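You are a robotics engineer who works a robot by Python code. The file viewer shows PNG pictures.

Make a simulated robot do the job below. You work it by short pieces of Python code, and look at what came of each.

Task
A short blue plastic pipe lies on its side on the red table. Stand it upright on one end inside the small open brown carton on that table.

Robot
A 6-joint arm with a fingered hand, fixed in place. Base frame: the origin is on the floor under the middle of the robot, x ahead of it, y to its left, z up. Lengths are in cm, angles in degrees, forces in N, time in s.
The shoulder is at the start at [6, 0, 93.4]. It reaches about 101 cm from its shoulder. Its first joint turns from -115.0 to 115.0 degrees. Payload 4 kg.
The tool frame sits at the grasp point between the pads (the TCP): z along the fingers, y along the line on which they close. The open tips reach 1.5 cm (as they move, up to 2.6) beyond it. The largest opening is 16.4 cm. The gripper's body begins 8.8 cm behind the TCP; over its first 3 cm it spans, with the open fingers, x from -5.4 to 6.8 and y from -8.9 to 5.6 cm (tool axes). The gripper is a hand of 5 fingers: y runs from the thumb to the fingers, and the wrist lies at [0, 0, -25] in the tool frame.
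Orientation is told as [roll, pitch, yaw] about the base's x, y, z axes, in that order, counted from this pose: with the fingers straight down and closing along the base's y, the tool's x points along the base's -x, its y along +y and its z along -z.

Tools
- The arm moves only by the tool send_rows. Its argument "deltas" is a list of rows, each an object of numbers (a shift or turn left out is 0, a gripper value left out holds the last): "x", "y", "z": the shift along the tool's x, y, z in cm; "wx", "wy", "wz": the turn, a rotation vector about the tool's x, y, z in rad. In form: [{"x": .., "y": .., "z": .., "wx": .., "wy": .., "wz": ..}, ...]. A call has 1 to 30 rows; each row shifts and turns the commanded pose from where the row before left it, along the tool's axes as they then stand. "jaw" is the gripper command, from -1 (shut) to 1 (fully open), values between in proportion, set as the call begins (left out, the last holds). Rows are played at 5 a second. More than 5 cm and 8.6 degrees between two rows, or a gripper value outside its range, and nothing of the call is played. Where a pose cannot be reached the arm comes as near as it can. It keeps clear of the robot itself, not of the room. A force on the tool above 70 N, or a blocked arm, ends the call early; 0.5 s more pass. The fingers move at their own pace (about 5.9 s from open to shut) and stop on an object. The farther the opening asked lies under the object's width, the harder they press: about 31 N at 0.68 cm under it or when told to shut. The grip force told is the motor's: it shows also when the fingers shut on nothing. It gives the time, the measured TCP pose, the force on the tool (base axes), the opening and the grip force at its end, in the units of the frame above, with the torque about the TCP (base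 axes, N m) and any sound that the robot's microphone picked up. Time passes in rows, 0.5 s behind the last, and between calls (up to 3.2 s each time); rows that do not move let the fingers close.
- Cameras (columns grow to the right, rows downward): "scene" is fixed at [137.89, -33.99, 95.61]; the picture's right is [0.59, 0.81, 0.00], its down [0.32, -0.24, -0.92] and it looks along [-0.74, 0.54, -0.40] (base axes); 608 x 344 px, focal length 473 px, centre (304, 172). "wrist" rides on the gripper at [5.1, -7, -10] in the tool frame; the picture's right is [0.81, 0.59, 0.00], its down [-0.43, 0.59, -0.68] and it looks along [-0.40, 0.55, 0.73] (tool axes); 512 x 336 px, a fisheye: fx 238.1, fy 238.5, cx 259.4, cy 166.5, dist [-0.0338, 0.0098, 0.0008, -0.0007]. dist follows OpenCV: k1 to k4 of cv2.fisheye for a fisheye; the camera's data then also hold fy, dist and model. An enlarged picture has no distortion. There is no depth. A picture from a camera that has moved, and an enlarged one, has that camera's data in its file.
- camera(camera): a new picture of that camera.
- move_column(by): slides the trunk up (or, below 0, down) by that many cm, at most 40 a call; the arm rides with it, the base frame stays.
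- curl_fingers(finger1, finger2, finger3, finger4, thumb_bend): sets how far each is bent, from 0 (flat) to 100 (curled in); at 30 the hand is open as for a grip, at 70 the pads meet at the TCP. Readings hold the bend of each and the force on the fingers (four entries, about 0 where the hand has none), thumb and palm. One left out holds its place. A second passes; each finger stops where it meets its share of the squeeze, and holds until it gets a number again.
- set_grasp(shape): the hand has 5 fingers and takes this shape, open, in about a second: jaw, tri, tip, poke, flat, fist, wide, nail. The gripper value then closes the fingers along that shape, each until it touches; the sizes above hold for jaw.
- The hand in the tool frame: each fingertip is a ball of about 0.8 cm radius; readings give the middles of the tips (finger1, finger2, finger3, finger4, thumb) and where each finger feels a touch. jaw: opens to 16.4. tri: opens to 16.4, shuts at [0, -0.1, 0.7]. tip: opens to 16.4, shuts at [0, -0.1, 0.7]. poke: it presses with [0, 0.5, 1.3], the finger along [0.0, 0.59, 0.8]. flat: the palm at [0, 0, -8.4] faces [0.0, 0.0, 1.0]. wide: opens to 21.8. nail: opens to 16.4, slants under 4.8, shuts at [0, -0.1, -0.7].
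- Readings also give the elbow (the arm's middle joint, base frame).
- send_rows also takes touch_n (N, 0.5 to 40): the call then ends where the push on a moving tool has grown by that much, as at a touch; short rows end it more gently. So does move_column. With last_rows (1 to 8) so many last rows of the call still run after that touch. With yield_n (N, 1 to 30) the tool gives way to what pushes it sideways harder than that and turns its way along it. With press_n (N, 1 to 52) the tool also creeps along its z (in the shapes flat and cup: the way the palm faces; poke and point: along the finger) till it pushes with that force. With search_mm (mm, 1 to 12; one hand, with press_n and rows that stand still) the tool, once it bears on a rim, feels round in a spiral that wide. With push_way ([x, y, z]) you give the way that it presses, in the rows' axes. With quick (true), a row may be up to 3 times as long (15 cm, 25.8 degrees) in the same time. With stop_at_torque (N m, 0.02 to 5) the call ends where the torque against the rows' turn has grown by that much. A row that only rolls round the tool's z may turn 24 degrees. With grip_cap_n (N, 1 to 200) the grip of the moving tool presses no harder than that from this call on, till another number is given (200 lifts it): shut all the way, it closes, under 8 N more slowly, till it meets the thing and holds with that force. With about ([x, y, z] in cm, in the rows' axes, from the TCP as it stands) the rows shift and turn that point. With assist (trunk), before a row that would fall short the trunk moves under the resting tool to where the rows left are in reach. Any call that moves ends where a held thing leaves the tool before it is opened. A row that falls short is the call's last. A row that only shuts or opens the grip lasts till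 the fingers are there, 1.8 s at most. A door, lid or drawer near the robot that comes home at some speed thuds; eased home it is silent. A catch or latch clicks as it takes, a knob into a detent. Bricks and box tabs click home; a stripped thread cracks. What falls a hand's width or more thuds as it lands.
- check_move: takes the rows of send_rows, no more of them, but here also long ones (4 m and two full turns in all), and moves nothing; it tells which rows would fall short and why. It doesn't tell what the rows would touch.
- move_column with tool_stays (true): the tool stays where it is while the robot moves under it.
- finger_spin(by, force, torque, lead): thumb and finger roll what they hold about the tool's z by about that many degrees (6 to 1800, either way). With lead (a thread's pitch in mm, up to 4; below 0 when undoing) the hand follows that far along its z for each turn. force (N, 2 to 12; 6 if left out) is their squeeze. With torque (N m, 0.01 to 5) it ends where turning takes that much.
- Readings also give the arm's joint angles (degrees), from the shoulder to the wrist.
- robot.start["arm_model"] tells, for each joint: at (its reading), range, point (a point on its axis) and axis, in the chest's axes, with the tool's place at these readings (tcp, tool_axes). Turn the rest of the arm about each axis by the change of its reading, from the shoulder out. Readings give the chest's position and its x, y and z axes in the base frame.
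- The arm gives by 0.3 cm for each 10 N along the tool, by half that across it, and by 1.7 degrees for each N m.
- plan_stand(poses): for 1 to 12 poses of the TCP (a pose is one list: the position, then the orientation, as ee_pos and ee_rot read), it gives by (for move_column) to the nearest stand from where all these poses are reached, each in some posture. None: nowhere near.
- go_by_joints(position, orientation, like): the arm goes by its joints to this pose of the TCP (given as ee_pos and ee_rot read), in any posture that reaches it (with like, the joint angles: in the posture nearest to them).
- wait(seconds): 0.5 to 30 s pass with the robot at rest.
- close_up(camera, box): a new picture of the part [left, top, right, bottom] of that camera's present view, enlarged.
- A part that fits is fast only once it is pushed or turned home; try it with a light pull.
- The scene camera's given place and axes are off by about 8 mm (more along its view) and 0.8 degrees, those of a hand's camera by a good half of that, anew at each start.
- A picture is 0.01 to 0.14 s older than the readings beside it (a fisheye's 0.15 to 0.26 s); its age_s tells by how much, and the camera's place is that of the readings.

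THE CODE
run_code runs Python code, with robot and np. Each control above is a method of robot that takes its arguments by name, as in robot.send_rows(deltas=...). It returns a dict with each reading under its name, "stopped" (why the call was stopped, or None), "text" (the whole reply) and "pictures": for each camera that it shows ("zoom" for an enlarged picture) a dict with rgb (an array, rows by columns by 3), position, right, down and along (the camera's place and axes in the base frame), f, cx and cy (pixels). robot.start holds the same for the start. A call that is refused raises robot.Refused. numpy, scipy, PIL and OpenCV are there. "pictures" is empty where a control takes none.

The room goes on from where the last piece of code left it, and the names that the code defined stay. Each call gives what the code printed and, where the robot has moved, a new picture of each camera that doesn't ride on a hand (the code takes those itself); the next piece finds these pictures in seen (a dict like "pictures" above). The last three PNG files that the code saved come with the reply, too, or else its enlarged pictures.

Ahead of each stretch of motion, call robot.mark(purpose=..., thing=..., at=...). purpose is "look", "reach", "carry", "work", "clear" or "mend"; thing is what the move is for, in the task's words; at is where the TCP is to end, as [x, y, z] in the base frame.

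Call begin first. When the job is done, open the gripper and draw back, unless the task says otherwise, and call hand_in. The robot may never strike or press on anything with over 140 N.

Request:
begin()

```text
The code runs in /workdir/runs/start0.
time: 0.0
ee_pos: [56.55, 19.43, 79.93]
ee_rot: [0.0, 0.1, 0.0]
force: [0.9, -0.2, -0.7]
wrist_torque: [-0.02, -0.01, 0.01]
width: 16.4
grip_force: 0.1
shape: jaw
bend: [30.0, 30.0, 30.0, 30.0, 30.0]
finger forces: [0.1, 0.0, 0.1, 0.0, 0.0, 0.0]
fingertips: [[8.49, -2.72, 0.7], [5.24, 7.29, 0.69], [-5.22, 7.33, 0.7], [-8.51, -2.79, 0.67], [-0.07, -9.03, 0.67]]
joint angles: [-21.0, 24.4, 0.0, 98.8, 0.0, 56.7, -69.0]
elbow: [22.57, 6.25, 124.06]
trunk travel left (down, up): [-46.2, 52.8]
chest position: [0.12, 0.18, 93.52]
chest axes: [[1.0, 0.0, -0.0014], [0.0, 1.0, -0.0015], [0.0014, 0.0015, 1.0]]
at 0 s; pictures: scene
```

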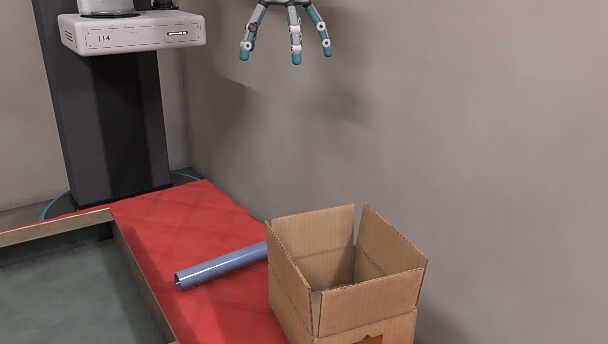

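```python
from PIL import Image
import cv2
print({k:v for k,v in robot.start.items() if k not in('pictures','text')})
s=robot.camera(camera='scene')['pictures']['scene']
print({k:v for k,v in s.items() if k!='rgb'})
w=robot.camera(camera='wrist')['pictures']['wrist']
print({k:v for k,v in w.items() if k!='rgb'})
Image.fromarray(s['rgb']).resize((1216,688),Image.LANCZOS).save('s.png')
Image.fromarray(w['rgb']).resize((1024,672),Image.LANCZOS).save('w.png')
z=robot.close_up(camera='scene',box=[150,180,450,344])['pictures']['zoom']
print({k:v for k,v in z.items() if k!='rgb'},z['rgb'].shape)
Image.fromarray(z['rgb']).save('z.png')
s0,w0,z0=s,w,z
```

```text
{'stopped': None, 'time': 0.0, 'ee_pos': [56.55, 19.43, 79.93], 'ee_rot': [0.0, 0.1, 0.0], 'force': [0.9, -0.2, -0.7], 'wrist_torque': [-0.02, -0.01, 0.01], 'width': 16.4, 'grip_force': 0.1, 'shape': 'jaw', 'bend': [30.0, 30.0, 30.0, 30.0, 30.0], 'finger forces': [0.1, 0.0, 0.1, 0.0, 0.0, 0.0], 'fingertips': [[8.49, -2.72, 0.7], [5.24, 7.29, 0.69], [-5.22, 7.33, 0.7], [-8.51, -2.79, 0.67], [-0.07, -9.03, 0.67]], 'joint angles': [-21.0, 24.4, 0.0, 98.8, 0.0, 56.7, -69.0], 'elbow': [22.57, 6.25, 124.06], 'trunk travel left (down, up)': [-46.2, 52.8], 'chest position': [0.12, 0.18, 93.52], 'chest axes': [[1.0, 0.0, -0.0014], [0.0, 1.0, -0.0015], [0.0014, 0.0015, 1.0]], 'arm_model': {'at': [-20.99, 24.44, 0.0, 98.8, 0.02, 56.72, -69.03], 'range': [[-112.0, 112.0], [-18.0, 155.0], [0.0, 0.0], [2.0, 147.0], [-164.0, 164.0], [-81.0, 81.0], [-172.0, 172.0]], 'point': [[5.88, -0.13, -9.96], [5.87, -0.14, 0.04], [9.94, 1.41, 9.68], [22.76, 6.31, 30.58], [34.86, 10.96, 26.77], [56.35, 19.21, 11.75], [56.36, 19.23, 4.75]], 'axis': [[0.0014, 0.0015, -1.0], [-0.3582, 0.9336, 0.0009], [0.0, 0.0, 0.0], [-0.3582, 0.9336, 0.0009], [0.7816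, 0.3005, -0.5466], [-0.358, 0.9337, 0.0013], [0.0018, 0.0021, -1.0]], 'slides': [False, False, False, False, False, False, False], 'tcp': [56.39, 19.27, -13.26], 'tool_axes': [[-1.0, -0.0002, -0.0019], [-0.0002, 1.0, 0.0021], [0.0018, 0.0021, -1.0]]}}
{'position': array([137.89, -33.99,  95.61]), 'right': array([0.5908, 0.8068, 0.    ]), 'down': array([ 0.3229, -0.2364, -0.9164]), 'along': array([-0.7394,  0.5415, -0.4002]), 'f': 472.6, 'cx': 304.0, 'cy': 172.0, 'age_s': 0.039}
{'position': array([51.63, 12.52, 89.84]), 'right': array([-8.091e-01,  5.877e-01, -5.000e-04]), 'down': array([0.4325, 0.5959, 0.6766]), 'along': array([ 0.3979,  0.5472, -0.7363]), 'f': 238.1, 'cx': 259.4, 'cy': 166.5, 'fy': 238.5, 'dist': array([-0.0338,  0.0098,  0.0008, -0.0007]), 'model': 'fisheye', 'age_s': 0.187}
{'position': array([137.89, -33.99,  95.61]), 'right': array([0.5908, 0.8068, 0.    ]), 'down': array([ 0.3229, -0.2364, -0.9164]), 'along': array([-0.7394,  0.5415, -0.4002]), 'f': 957.7, 'cx': 312.1, 'cy': -4.6, 'age_s': 0.039} (344, 608, 3)
at 0 s; pictures: s.png, w.png, z.png
```

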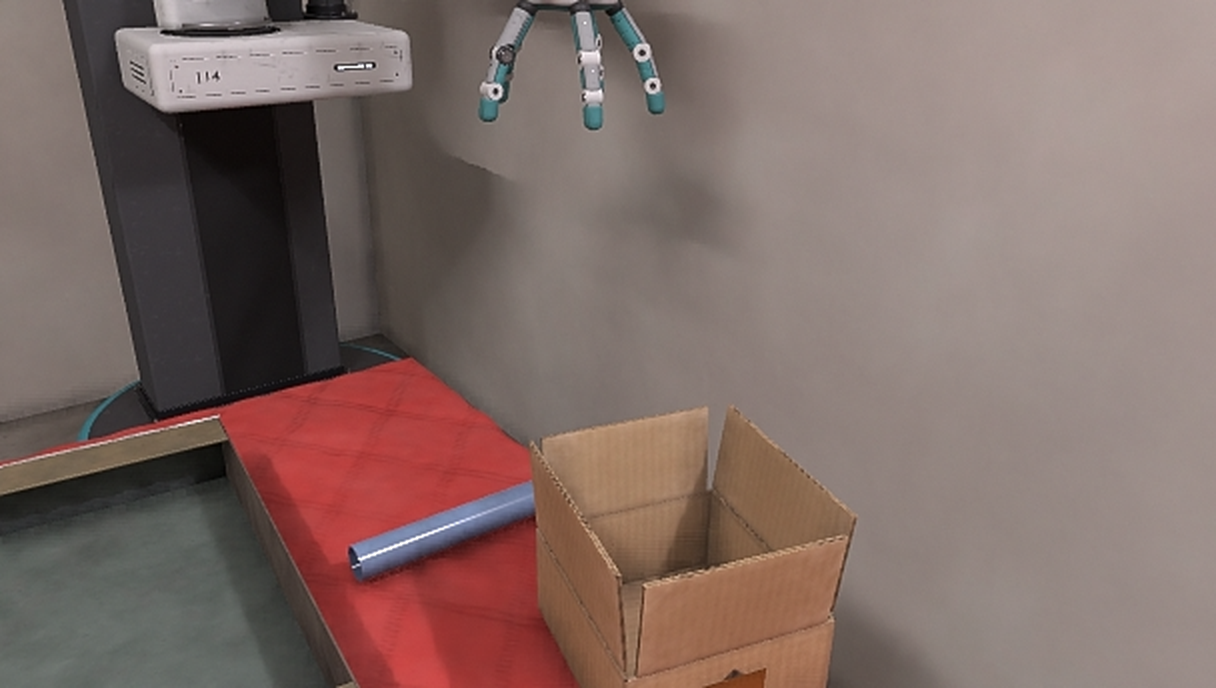

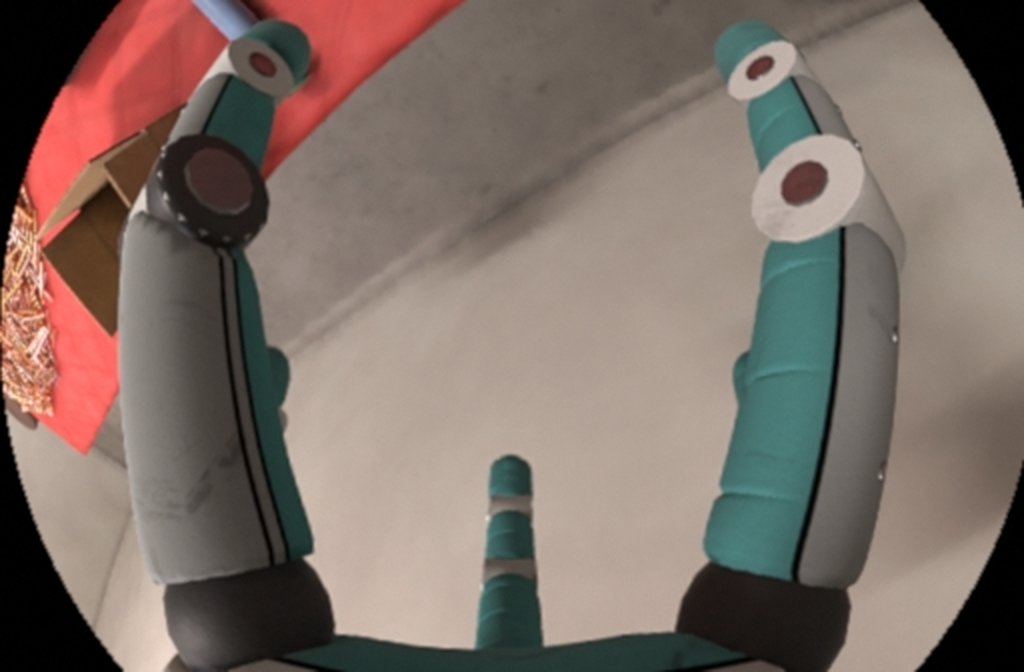

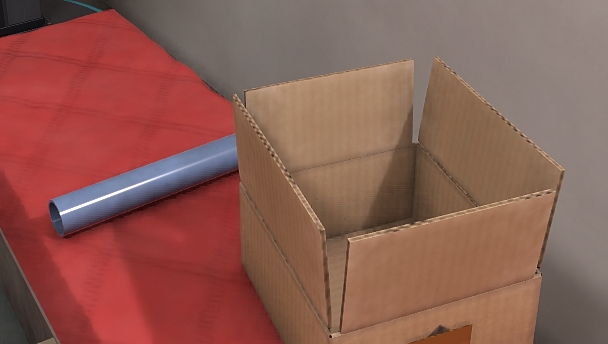

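```python
def save(p,name,sc=2):
    im=Image.fromarray(p['rgb']); im.resize((im.width*sc,im.height*sc),Image.LANCZOS).save(name)
z1=robot.close_up(camera='wrist',box=[0,0,240,240])['pictures']['zoom']
print({k:v for k,v in z1.items() if k!='rgb'},z1['rgb'].shape)
save(z1,'z1.png')
Image.fromarray(w0['rgb'][0:240,0:256]).resize((256*5,240*5),Image.BICUBIC).save('w5.png')
z2=robot.close_up(camera='scene',box=[250,190,440,344])['pictures']['zoom']
print({k:v for k,v in z2.items() if k!='rgb'},z2['rgb'].shape)
save(z2,'z2.png')
```

```text
{'position': array([51.63, 12.52, 89.84]), 'right': array([-8.091e-01,  5.877e-01, -5.000e-04]), 'down': array([0.4325, 0.5959, 0.6766]), 'along': array([ 0.3979,  0.5472, -0.7363]), 'f': 119.4, 'cx': 255.8, 'cy': 255.8, 'age_s': 0.187} (512, 512, 3)
{'position': array([137.89, -33.99,  95.61]), 'right': array([0.5908, 0.8068, 0.    ]), 'down': array([ 0.3229, -0.2364, -0.9164]), 'along': array([-0.7394,  0.5415, -0.4002]), 'f': 1055.6, 'cx': 212.4, 'cy': -40.2, 'age_s': 0.039} (344, 608, 3)
at 0 s; pictures: z1.png, w5.png, z2.png
```

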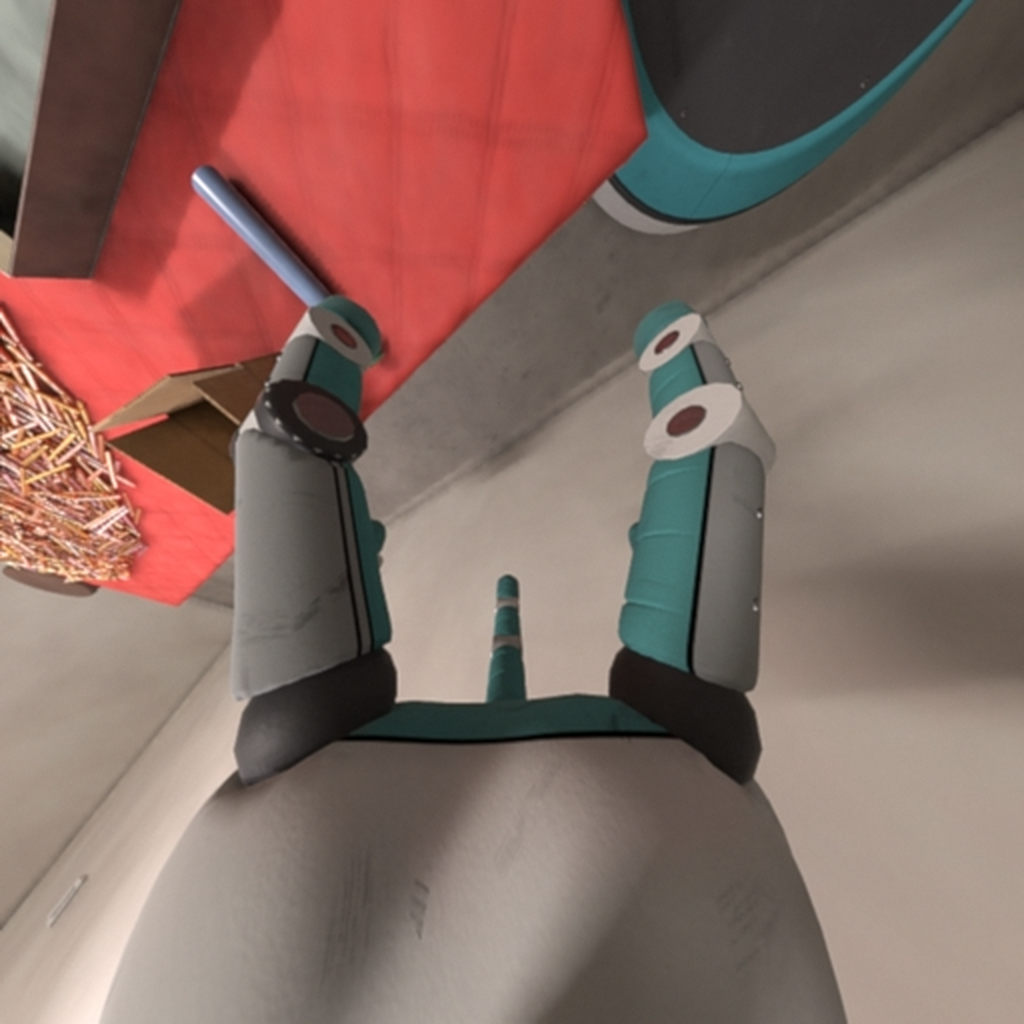

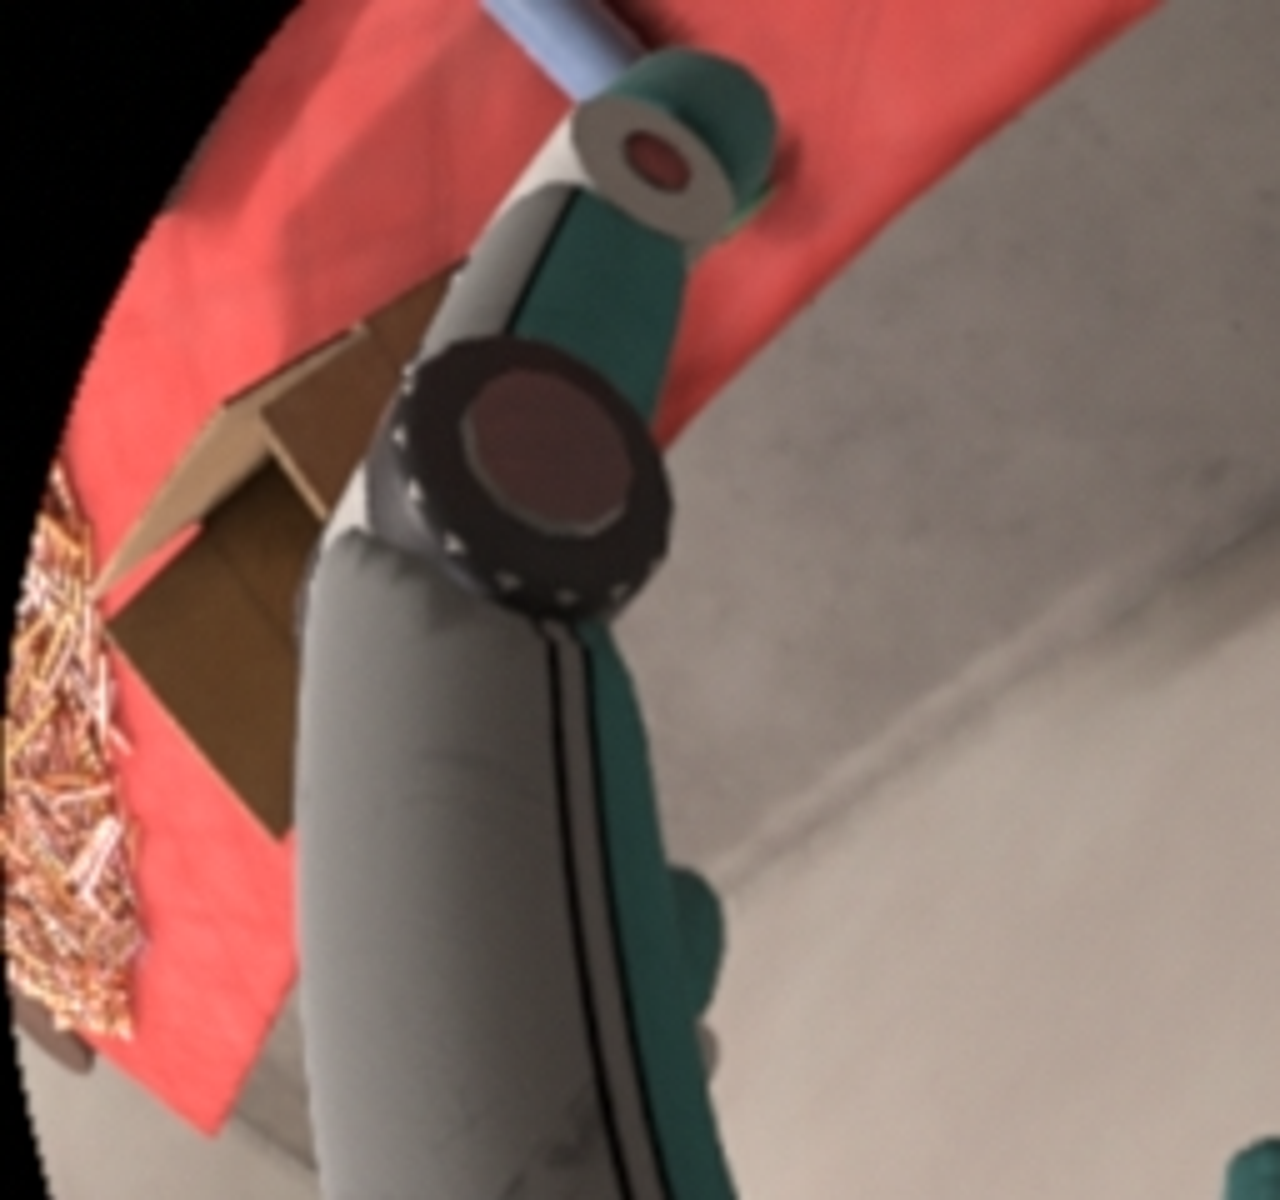

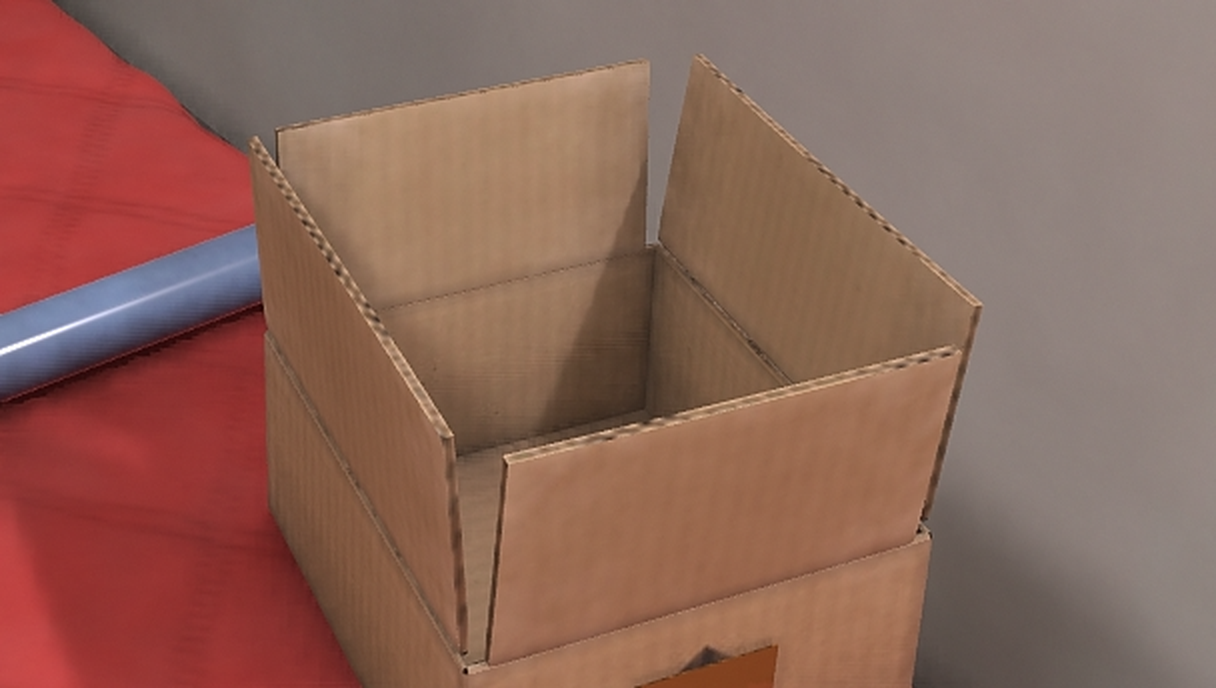

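```python
def ray(p,u,v,sc=1):
    u=(u+0.5)/sc-0.5 if sc!=1 else u; v=(v+0.5)/sc-0.5 if sc!=1 else v
    if p.get('model')=='fisheye':
        K=np.array([[p['f'],0,p['cx']],[0,p['fy'],p['cy']],[0,0,1]])
        x,y=cv2.fisheye.undistortPoints(np.array([[[u,v]]],float),K,np.array(p['dist'],float))[0,0]
    else:
        x=(u-p['cx'])/p['f']; y=(v-p['cy'])/p['f']
    d=x*np.array(p['right'])+y*np.array(p['down'])+np.array(p['along'])
    return np.array(p['position'],float),d/np.linalg.norm(d)
def tri(*rs):
    A=np.zeros((3,3));b=np.zeros(3)
    for o,d in rs:
        M=np.eye(3)-np.outer(d,d);A+=M;b+=M@o
    x=np.linalg.solve(A,b)
    return x.round(2),[round(float(np.linalg.norm(np.cross(x-o,d))),2) for o,d in rs]
def onz(r,z):
    o,d=r; return (o+d*(z-o[2])/d[2]).round(2)
def proj(p,X,sc=1):
    X=np.array(X,float)-p['position']
    c=np.array([X@p['right'],X@p['down'],X@p['along']])
    if p.get('model')=='fisheye':
        K=np.array([[p['f'],0,p['cx']],[0,p['fy'],p['cy']],[0,0,1]])
        uv=cv2.fisheye.projectPoints(c.reshape(1,1,3),np.zeros(3),np.zeros(3),K,np.array(p['dist'],float))[0][0,0]
    else: uv=np.array([p['f']*c[0]/c[2]+p['cx'],p['f']*c[1]/c[2]+p['cy']])
    return (uv+0.5)*sc-0.5
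print('pipe end',tri(ray(z1,204,178,2),ray(s0,355,562,2)))
print('table corner',tri(ray(z1,647,133,2),ray(s0,411,358,2)))
print('flapL near-robot top',tri(ray(w0,222,408,5),ray(z2,254,139,2)))
print('flapL far top',tri(ray(w0,92,597,5),ray(z2,448,436,2)))
print('flap back, top',tri(ray(w0,262,410,5),ray(z2,278,130,2)))
print('flap front, top L',tri(ray(w0,104,625,5),ray(z2,506,458,2)))
print('flap front, top R',tri(ray(w0,280,843,5),ray(z2,958,350,2)))
for b in ([60,0,200,100],[90,0,170,60],[0,40,120,180]):
    z=robot.close_up(camera='wrist',box=b)['pictures']['zoom']
    print({k:v for k,v in z.items() if k!='rgb'},z['rgb'].shape)
    save(z,'zz%d.png'%b[0])
```

```text
pipe end (array([ 72.8 , -13.13,  47.66]), [0.54, 0.54])
table corner (array([33.33, 10.95, 45.3 ]), [0.08, 0.08])
flapL near-robot top (array([85.45, -3.22, 61.3 ]), [0.55, 0.55])
flapL far top (array([101.57,  -7.42,  61.12]), [0.63, 0.63])
flap back, top (array([84.61, -1.76, 60.76]), [0.54, 0.54])
flap front, top L (array([102.97,  -6.52,  60.87]), [0.57, 0.57])
flap front, top R (array([106.77,   6.85,  60.75]), [0.4, 0.4])
{'position': array([51.63, 12.52, 89.84]), 'right': array([-8.091e-01,  5.877e-01, -5.000e-04]), 'down': array([0.4325, 0.5959, 0.6766]), 'along': array([ 0.3979,  0.5472, -0.7363]), 'f': 272.1, 'cx': 583.4, 'cy': 583.4, 'age_s': 0.187} (512, 512, 3)
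{'position': array([51.63, 12.52, 89.84]), 'right': array([-8.091e-01,  5.877e-01, -5.000e-04]), 'down': array([0.4325, 0.5959, 0.6766]), 'along': array([ 0.3979,  0.5472, -0.7363]), 'f': 695.1, 'cx': 811.1, 'cy': 831.9, 'age_s': 0.187} (512, 512, 3)
{'position': array([51.63, 12.52, 89.84]), 'right': array([-8.091e-01,  5.877e-01, -5.000e-04]), 'down': array([0.4325, 0.5959, 0.6766]), 'along': array([ 0.3979,  0.5472, -0.7363]), 'f': 119.4, 'cx': 255.8, 'cy': 255.8, 'age_s': 0.187} (512, 512, 3)
at 0 s; pictures: zz60.png, zz90.png, zz0.png
```

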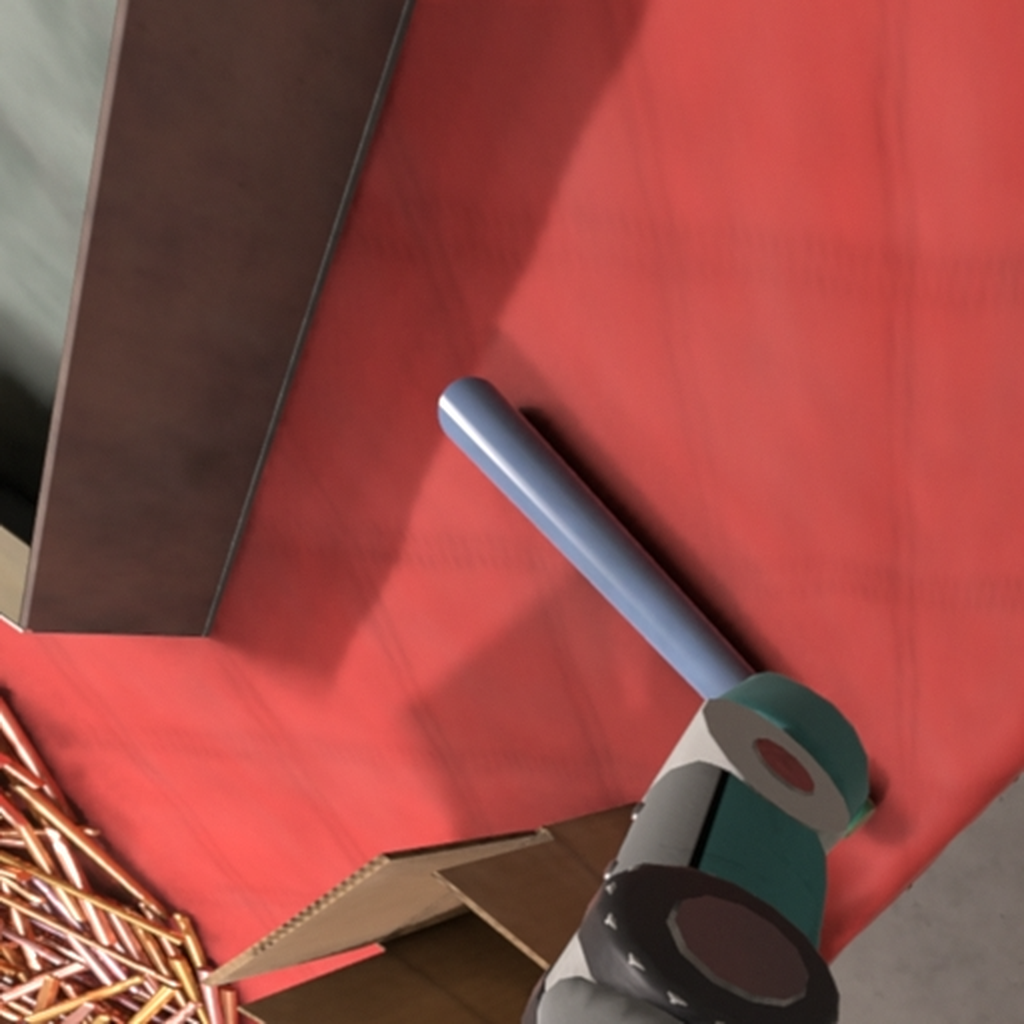

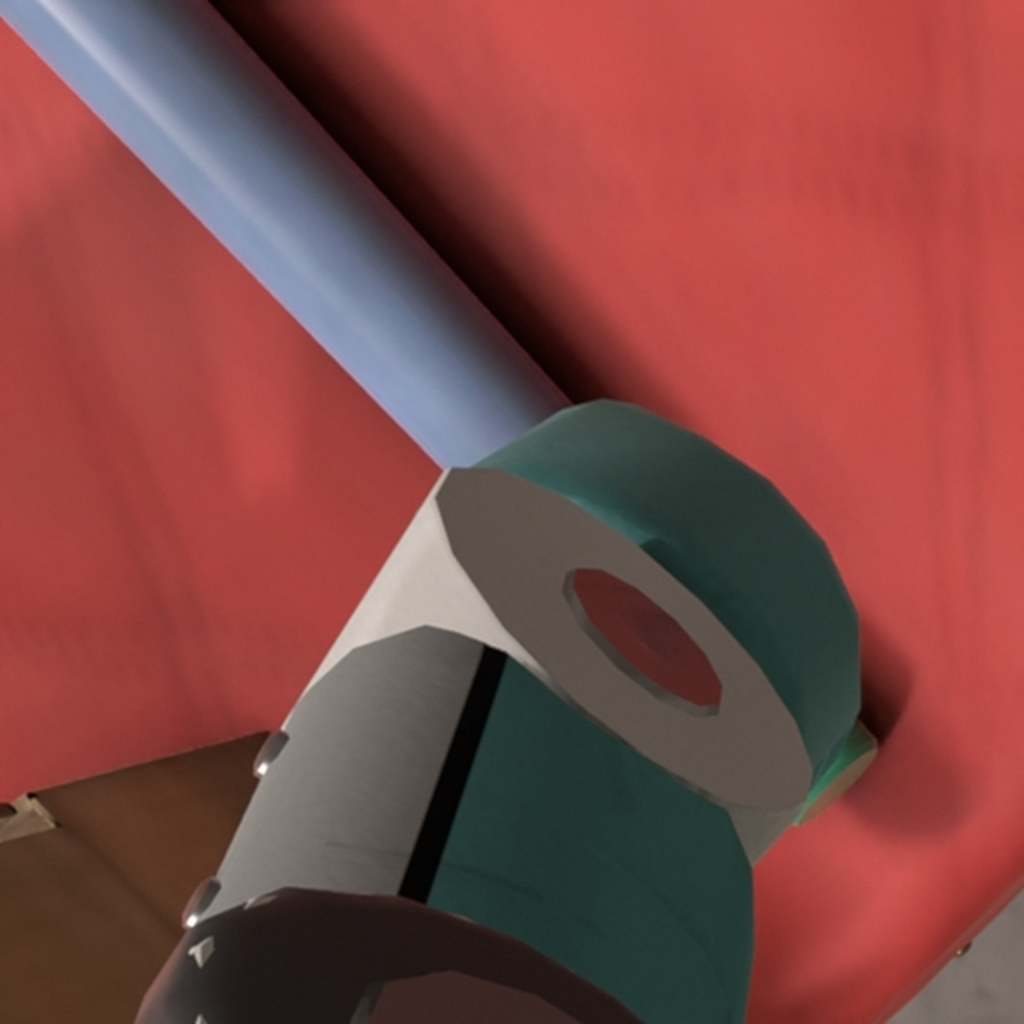

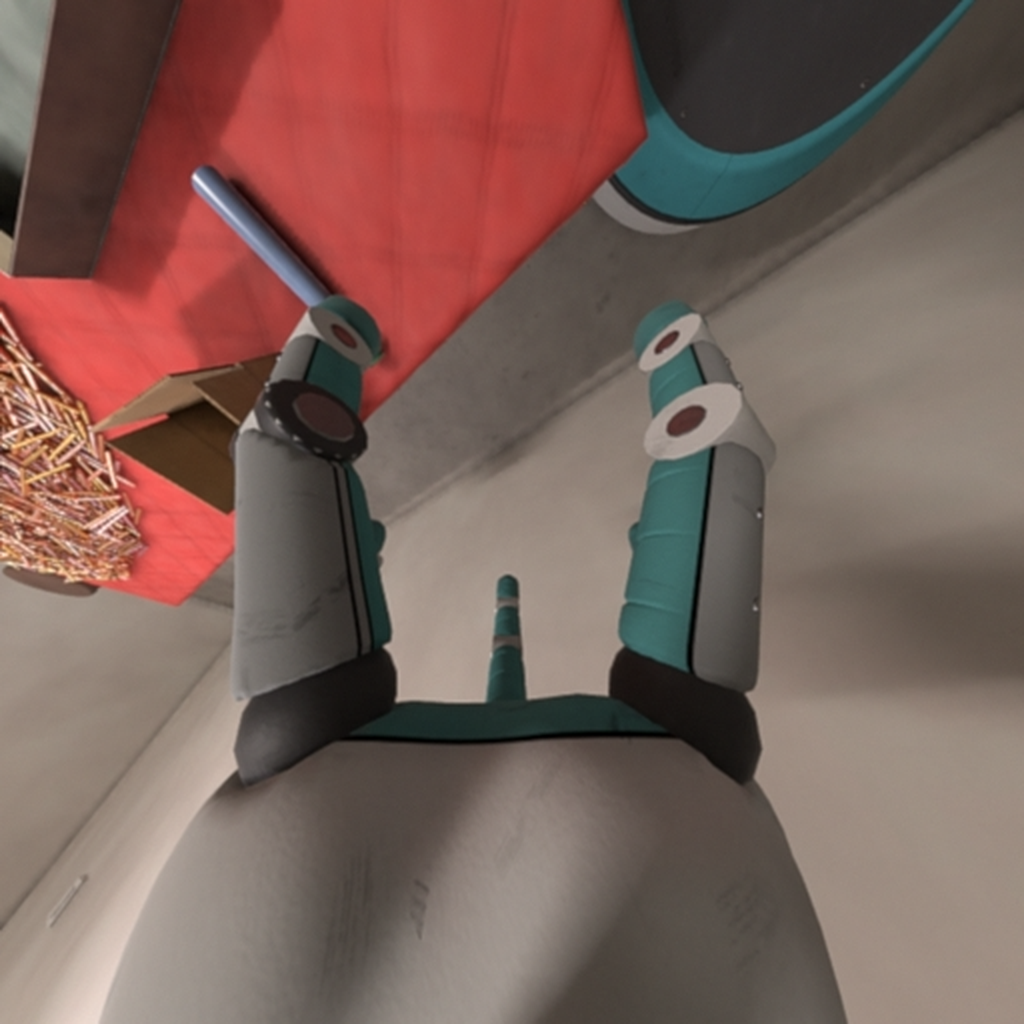

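```python
z3=robot.close_up(camera='wrist',box=[60,0,200,100])['pictures']['zoom']
for zz in (46.5,47,47.5):
    print(zz,'wrist pipe',onz(ray(z3,463,400,2),zz),onz(ray(z3,730,687,2),zz),'scene',onz(ray(s0,355,562,2),zz),onz(ray(s0,535,498,2),zz))
for zz in (46,48,50,52): print('green',onz(ray(z3,862,818,2),zz))
for nm,uv in dict(a=(254,139),b=(448,436),c=(278,130),d=(648,62),e=(698,55),f=(980,303),g=(958,350),h=(506,458)).items():
    print(nm,onz(ray(z2,*uv,2),61))
for zz in (53,54,55):
  for nm,uv in dict(a=(266,333),b=(466,670),c=(930,535),d=(655,246)).items():
    print(nm,onz(ray(z2,*uv,2),zz))
for zz in (45,45.5,46,46.5): print('bottom',onz(ray(z2,271,512,2),zz),onz(ray(z2,646,410,2),zz))
print('tray',onz(ray(z3,207,636,2),45.7),onz(ray(z3,413,0,2),45.7))
print('table edge',onz(ray(z1,370,415,2),45.7),onz(ray(z1,180,604,2),45.7),onz(ray(z1,647,133,2),45.7))
print('wall foot',onz(ray(z1,400,505,2),0),onz(ray(z1,1010,115,2),0), onz(ray(s0,380,335,2),0))
z4=robot.close_up(camera='scene',box=[165,235,275,300])['pictures']['zoom']; save(z4,'z4.png')
z5=robot.close_up(camera='scene',box=[225,0,345,70])['pictures']['zoom']; save(z5,'z5.png')
z6=robot.close_up(camera='wrist',box=[20,50,100,180])['pictures']['zoom']; save(z6,'z6.png')
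for z in (z4,z5,z6): print({k:v for k,v in z.items() if k in('f','cx','cy')})
```

```text
46.5 wrist pipe [ 73.05 -14.51  46.5 ] [73.29 -2.14 46.5 ] scene [ 71.7  -12.23  46.5 ] [72.33  5.4  46.5 ]
47 wrist pipe [ 72.81 -14.19  47.  ] [73.04 -1.97 47.  ] scene [ 72.38 -12.45  47.  ] [73.  5. 47.]
47.5 wrist pipe [ 72.56 -13.88  47.5 ] [72.79 -1.8  47.5 ] scene [ 73.05 -12.68  47.5 ] [73.67  4.6  47.5 ]
green [73.14  6.34 46.  ]
green [72.16  6.62 48.  ]
green [71.18  6.9  50.  ]
green [70.2   7.19 52.  ]
a [85.2  -2.43 61.  ]
b [101.62  -6.68  61.  ]
c [85.16 -1.47 61.  ]
d [88.77 11.78 61.  ]
e [89.42 13.59 61.  ]
f [105.77   9.43  61.  ]
g [106.95   7.12  61.  ]
h [103.23  -6.02  61.  ]
a [84.88 -2.05 53.  ]
b [101.88  -6.21  53.  ]
c [105.69   8.52  53.  ]
d [88.7  12.64 53.  ]
a [86.13 -2.8  54.  ]
b [102.72  -6.86  54.  ]
c [106.45   7.52  54.  ]
d [89.86 11.55 54.  ]
a [87.37 -3.55 55.  ]
b [103.57  -7.52  55.  ]
c [107.2    6.52  55.  ]
d [91.01 10.45 55.  ]
bottom [84.59 -1.93 45.  ] [88.12 13.16 45.  ]
bottom [85.12 -2.25 45.5 ] [88.61 12.7  45.5 ]
bottom [85.64 -2.56 46.  ] [89.1  12.23 46.  ]
bottom [86.17 -2.88 46.5 ] [89.59 11.77 46.5 ]
tray [ 96.   -21.36  45.7 ] [ 63.57 -18.68  45.7 ]
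table edge [82.34 10.56 45.7 ] [208.56   8.73  45.7 ] [33.45 10.89 45.7 ]
wall foot [142.5   42.65   0.  ] [-45.24  50.22   0.  ] [-78.64  51.31   0.  ]
{'f': 2501.0, 'cx': 748.6, 'cy': -333.4}
{'f': 2322.3, 'cx': 397.4, 'cy': 845.3}
{'f': 228.7, 'cx': 490.2, 'cy': 490.2}
at 0 s; pictures: z4.png, z5.png, z6.png
```

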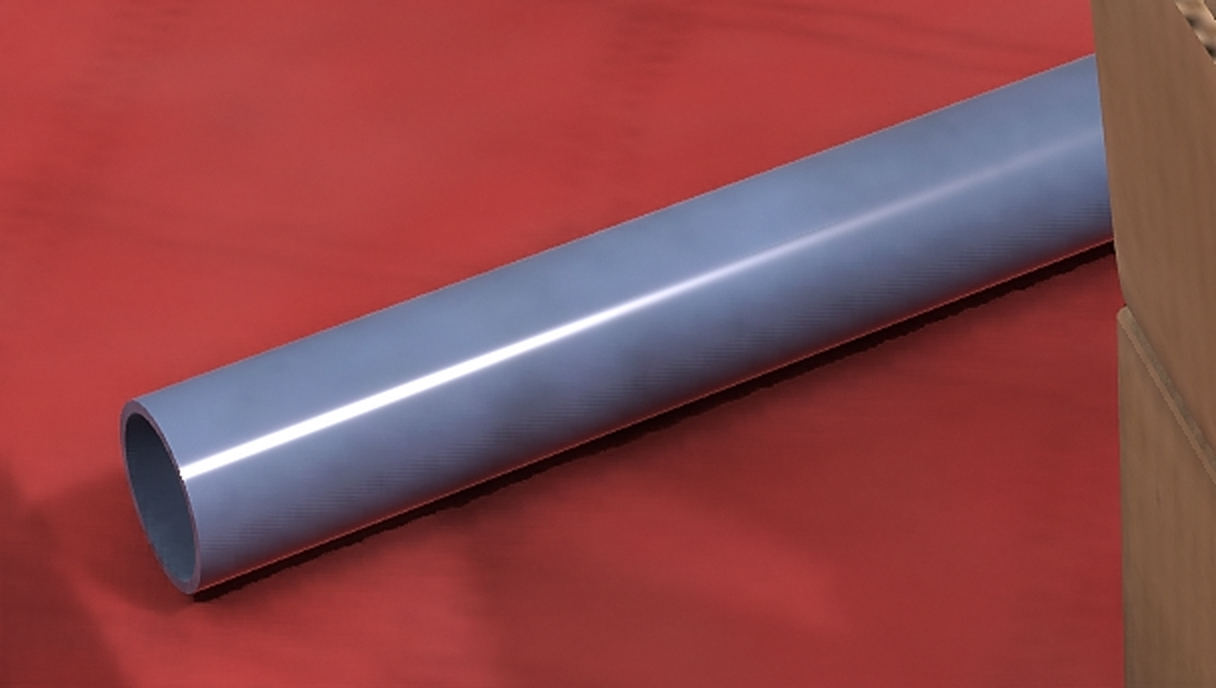

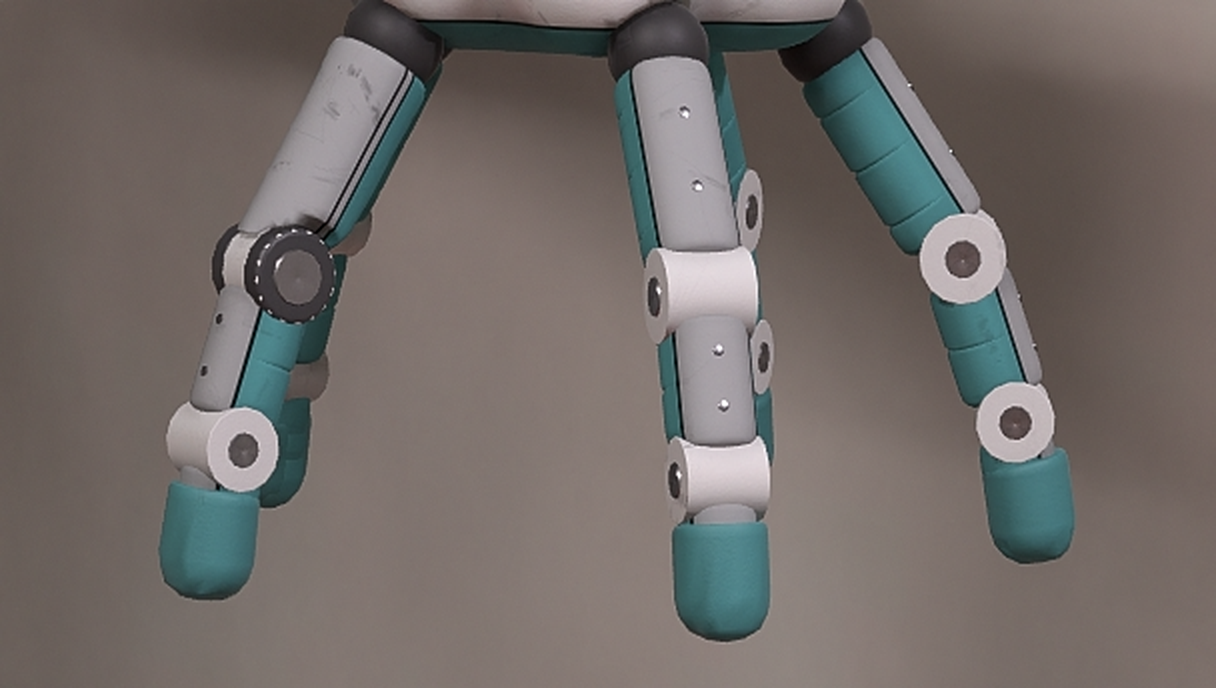

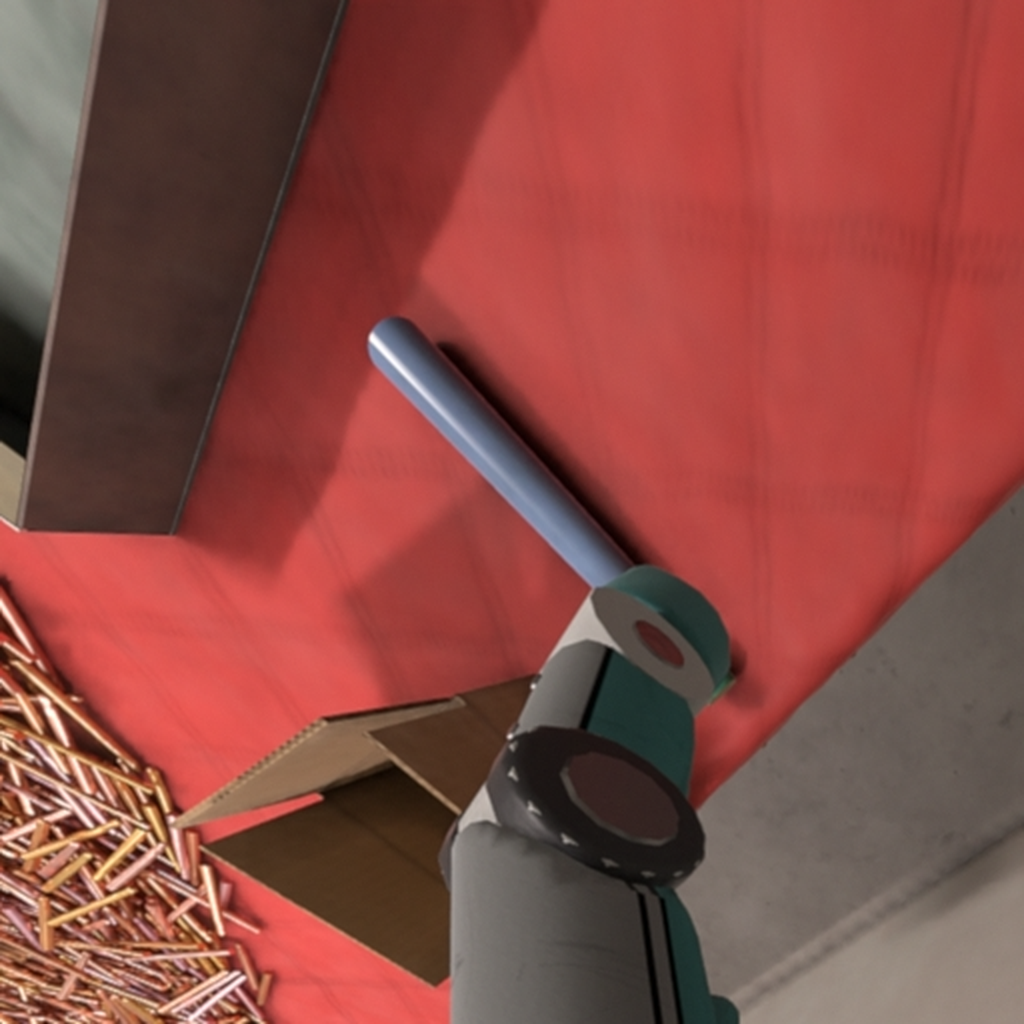

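```python
from scipy.spatial.transform import Rotation as Ro, Slerp
from scipy.optimize import least_squares
R0=np.diag([-1.,1,-1])
def Rof(e): return Ro.from_euler('xyz',e,degrees=True).as_matrix()@R0
def Eof(R): return Ro.from_matrix(R@R0).as_euler('xyz',degrees=True)
def pose(r): return np.array(r['ee_pos'],float),Rof(r['ee_rot'])
def rows_from(poses):
    out=[]
    for (p,R),(q,S) in zip(poses[:-1],poses[1:]):
        d=R.T@(q-p); w=Ro.from_matrix(R.T@S).as_rotvec()
        out.append(dict(x=float(d[0]),y=float(d[1]),z=float(d[2]),wx=float(w[0]),wy=float(w[1]),wz=float(w[2])))
    return out
def ease(n,a=0.25):
    t=(np.arange(n)+0.5)/n; v=np.minimum(1,np.minimum(t,1-t)/a); s=np.r_[0,np.cumsum(v)]; return s/s[-1]
def bez(P,s):
    P=[np.array(p,float) for p in P]
    while len(P)>1: P=[(1-s)*a+s*b for a,b in zip(P[:-1],P[1:])]
    return P[0]
def path(P,Ra,Rb,n,rot=(0,1)):
    sl=Slerp([0,1],Ro.from_matrix([Ra,Rb]))
    return [(bez(P,s),sl(np.clip((s-rot[0])/(rot[1]-rot[0]),0,1)).as_matrix()) for s in ease(n)]
def rowmax(rows): return max(np.linalg.norm([r['x'],r['y'],r['z']]) for r in rows),np.degrees(max(np.linalg.norm([r['wx'],r['wy'],r['wz']]) for r in rows))
AM=robot.start['arm_model']; CH=np.array(robot.start['chest position']); CA=np.array(robot.start['chest axes']).T
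def fk(q,ch=CH):
    p=np.array(AM['tcp']);R=np.array(AM['tool_axes']).T
    for i in range(6,-1,-1):
        if i==2: continue
        a=np.array(AM['axis'][i]);a=a/np.linalg.norm(a);o=np.array(AM['point'][i])
        M=Ro.from_rotvec(a*np.radians(q[i]-AM['at'][i])).as_matrix()
        p=o+M@(p-o);R=M@R
    return ch+CA@p,CA@R
def ik(p,R,q0,ch=CH):
    idx=[0,1,3,4,5,6]
    def f(x):
        q=np.zeros(7);q[idx]=x;a,B=fk(q,ch)
        return np.r_[a-p,30*Ro.from_matrix(B.T@R).as_rotvec()]
    s=least_squares(f,np.array(q0)[idx]);q=np.zeros(7);q[idx]=s.x
    return q,np.linalg.norm(s.fun)
def Rpick(al,yaw=0):
    a=np.radians(al);x=np.array([0,np.cos(a),-np.sin(a)]);z=np.array([0,-np.sin(a),-np.cos(a)])
    return Ro.from_euler('z',yaw,degrees=True).as_matrix()@np.c_[x,np.cross(z,x),z]
def Rplace(al,hd):
    a=np.radians(al);x=np.array([np.sin(a),0,np.cos(a)]);z=np.array([np.cos(a),0,-np.sin(a)])
    return Ro.from_euler('z',hd,degrees=True).as_matrix()@np.c_[x,np.cross(z,x),z]
p0,Rs=pose(robot.start)
Rg=Rpick(28,-1.5); hov=np.array([73.1,8.0,57.5])
P=path([p0,[68,12,72],hov],Rs,Rg,16)
rows=rows_from(P);print(rowmax(rows))
q=AM['at']
for p,R in P[::3]+[(np.array([73.1,4,47.8]),Rg)]:
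    q,e=ik(p,R,q);print(q.round(0),round(e,2))
print(robot.check_move(deltas=rows)['text'])
qg=q
for hd in(0,-14,-25):
    q=qg;print(hd)
    for p,R in path([[73,4,48],[73,4,75],[80,4,84],[97,2.5,82]],Rg,Rplace(28,hd),24,(0.1,0.9))[::3]+[(np.array([97,2.5,z]),Rplace(28,hd)) for z in (76,70,63.5)]:
        q,e=ik(p,R,q);print(p.round(0),q.round(0),round(e,2))
tips=np.array(robot.start['fingertips'])
for t in tips: print(proj(z5,p0+Rs@t,2).round(0),proj(z5,p0+Rs@(t+[0,0,0.8]),2).round(0))
```

```text
(np.float64(2.5598984413253025), np.float64(7.899486801802509))
[-21.  25.   0.  99.   0.  57. -69.] 0.0
[-20.  27.   0.  97.  -3.  55. -60.] 0.0
[-19.  36.   0.  91. -13.  52. -34.] 0.0
[-18.  47.   0.  82. -22.  53.  -6.] 0.0
[-17.  62.   0.  67. -28.  60.  19.] 0.0
[-16.  73.   0.  53. -29.  66.  31.] 0.0
[-13.  85.   0.  44. -31.  62.  32.] 0.0
every row is in reach
fingertips at the last pose, as now bent (base frame): [[70.5, 15.3, 53.0], [80.6, 12.2, 54.5], [80.3, 2.8, 59.5], [70.1, 0.3, 61.0], [64.1, 7.9, 57.0]]
0
[73.  4. 48.] [-13.  85.   0.  45. -31.  62.  32.] 0.0
[73.  4. 51.] [-13.  80.   0.  49. -31.  62.  32.] 0.0
[74.  4. 60.] [-11.  65.   0.  63. -27.  58.  36.] 0.0
[75.  4. 69.] [ -7.  50.   0.  76. -16.  45.  44.] 0.0
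[79.  4. 76.] [-4. 41.  0. 82. -5. 31. 51.] 0.0
[83.  4. 80.] [-2. 39.  0. 85.  6. 16. 57.] 0.0
[89.  3. 82.] [ -2.  44.   0.  81. -11.  -1.  94.] 0.0
[95.  3. 82.] [-2. 53.  0. 69. 29. -4. 62.] 0.0
[97.  2. 82.] [-2. 57.  0. 62. 72. -2. 19.] 0.0
[97.  2. 76.] [-2. 62.  0. 61. 19. -5. 72.] 0.0
[97.  2. 70.] [-2. 69.  0. 58. 12. -9. 79.] 0.0
[97.  2. 64.] [ -2.  77.   0.  53.   9. -11.  82.] 0.0
-14
[73.  4. 48.] [-13.  85.   0.  45. -31.  62.  32.] 0.0
[73.  4. 51.] [-13.  80.   0.  49. -31.  62.  32.] 0.0
[74.  4. 60.] [-12.  65.   0.  63. -28.  58.  37.] 0.0
[75.  4. 69.] [ -8.  49.   0.  76. -21.  44.  52.] 0.0
[79.  4. 76.] [ -6.  41.   0.  83. -19.  30.  70.] 0.0
[83.  4. 80.] [ -6.  39.   0.  85. -33.  17. 105.] 0.0
[89.  3. 82.] [ -7.  45.   0.  79. -90.  15. 183.] 0.0
[95.  3. 82.] [ -7.  55.   0.  65. -91.  18. 191.] 0.0
[97.  2. 82.] [ -6.  59.   0.  58. -82.  18. 181.] 0.0
[97.  2. 76.] [ -6.  64.   0.  57. -95.  18. 196.] 0.0
[97.  2. 70.] [  -6.   71.    0.   54. -106.   19.  206.] 0.0
[97.  2. 64.] [  -6.   79.    0.   48. -112.   19.  213.] 0.0
-25
[73.  4. 48.] [-13.  85.   0.  45. -31.  62.  32.] 0.0
[73.  4. 51.] [-13.  80.   0.  49. -31.  62.  32.] 0.0
[74.  4. 60.] [-12.  65.   0.  63. -28.  57.  39.] 0.0
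[75.  4. 69.] [ -9.  50.   0.  77. -25.  44.  58.] 0.0
[79.  4. 76.] [ -8.  41.   0.  83. -29.  32.  84.] 0.0
[83.  4. 80.] [ -8.  41.   0.  84. -51.  23. 128.] 0.0
[89.  3. 82.] [-10.  48.   0.  75. -81.  26. 181.] 0.0
[95.  3. 82.] [-10.  59.   0.  58. -80.  31. 186.] 0.0
[97.  2. 82.] [ -9.  63.   0.  50. -74.  31. 179.] 0.0
[97.  2. 76.] [ -9.  69.   0.  49. -81.  30. 187.] 0.0
[97.  2. 70.] [ -9.  75.   0.  45. -86.  30. 193.] 0.0
[97.  2. 64.] [ -9.  84.   0.  37. -88.  30. 195.] 0.0
[233. 489.] [234. 526.]
[698. 465.] [698. 501.]
[991. 531.] [991. 570.]
[680. 607.] [680. 650.]
[170. 577.] [172. 618.]
at 0 s; pictures: scene
```

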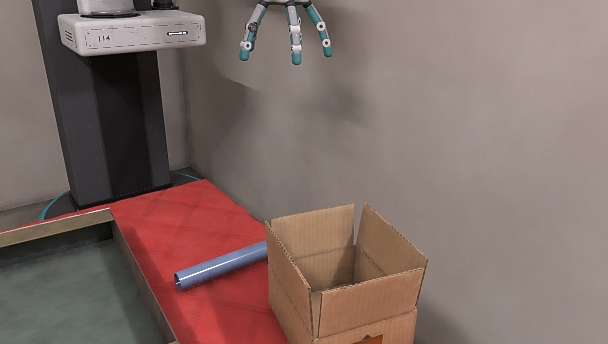

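```python
def show(r):
    print({k:r.get(k) for k in('stopped','time','ee_pos','ee_rot','force','wrist_torque','width','grip_force','bend','finger forces','fingertips','joint angles','chest position')})
robot.mark(purpose='reach',thing='blue plastic pipe',at=[73.1,4.0,47.8])
r=robot.set_grasp(shape='tri');show(r)
r=robot.send_rows(deltas=rows,jaw=-0.2);print(r['text'])
cmd=P[-1]
w1=robot.camera(camera='wrist')['pictures']['wrist'];save(w1,'w1.png')
w1z=robot.close_up(camera='wrist',box=[0,0,512,336])['pictures']['zoom'];save(w1z,'w1z.png')
r1=r
```

```text
{'stopped': None, 'time': 0.9, 'ee_pos': [56.57, 19.43, 79.92], 'ee_rot': [0.0, 0.1, 0.0], 'force': [0.3, -0.1, -0.5], 'wrist_torque': [0.0, -0.01, -0.06], 'width': 16.4, 'grip_force': 0.0, 'bend': [0.0, 30.0, 30.0, 0.0, 22.0], 'finger forces': [0.0, 0.0, 0.1, 0.0, 0.1, 0.0], 'fingertips': [[11.25, -3.59, -1.07], [5.24, 7.29, 0.69], [-5.22, 7.33, 0.7], [-11.25, -3.67, -1.01], [-0.07, -9.03, 0.67]], 'joint angles': [-21.0, 24.5, 0.0, 98.7, 0.0, 56.8, -69.0], 'chest position': [0.12, 0.18, 93.52]}
time: 5.0
ee_pos: [72.93, 7.88, 57.6]
ee_rot: [-0.1, -28.0, -91.2]
force: [-0.3, -0.2, 0.1]
wrist_torque: [-0.01, 0.0, -0.01]
width: 6.59
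grip_force: 0.1
shape: tri
bend: [0.0, 54.0, 54.0, 0.0, 54.0]
finger forces: [0.1, 0.0, 0.0, 0.0, 0.0, 0.0]
fingertips: [[11.32, -3.71, -1.09], [2.41, 3.32, 0.65], [-2.41, 3.35, 0.52], [-11.37, -3.76, -1.1], [0.05, -4.16, 0.69]]
joint angles: [-16.3, 72.5, 0.0, 53.3, -29.2, 66.3, 32.3]
elbow: [39.28, 9.25, 100.29]
joints allow a turn about the tool's z of: [140.0, -200.0]
trunk travel left (down, up): [-46.2, 52.8]
chest position: [0.25, 0.0, 93.28]
chest axes: [[1.0, 0.0, -0.0023], [0.0, 1.0, -0.0016], [0.0023, 0.0016, 1.0]]
at 5 s; pictures: scene, w1.png, w1z.png
```

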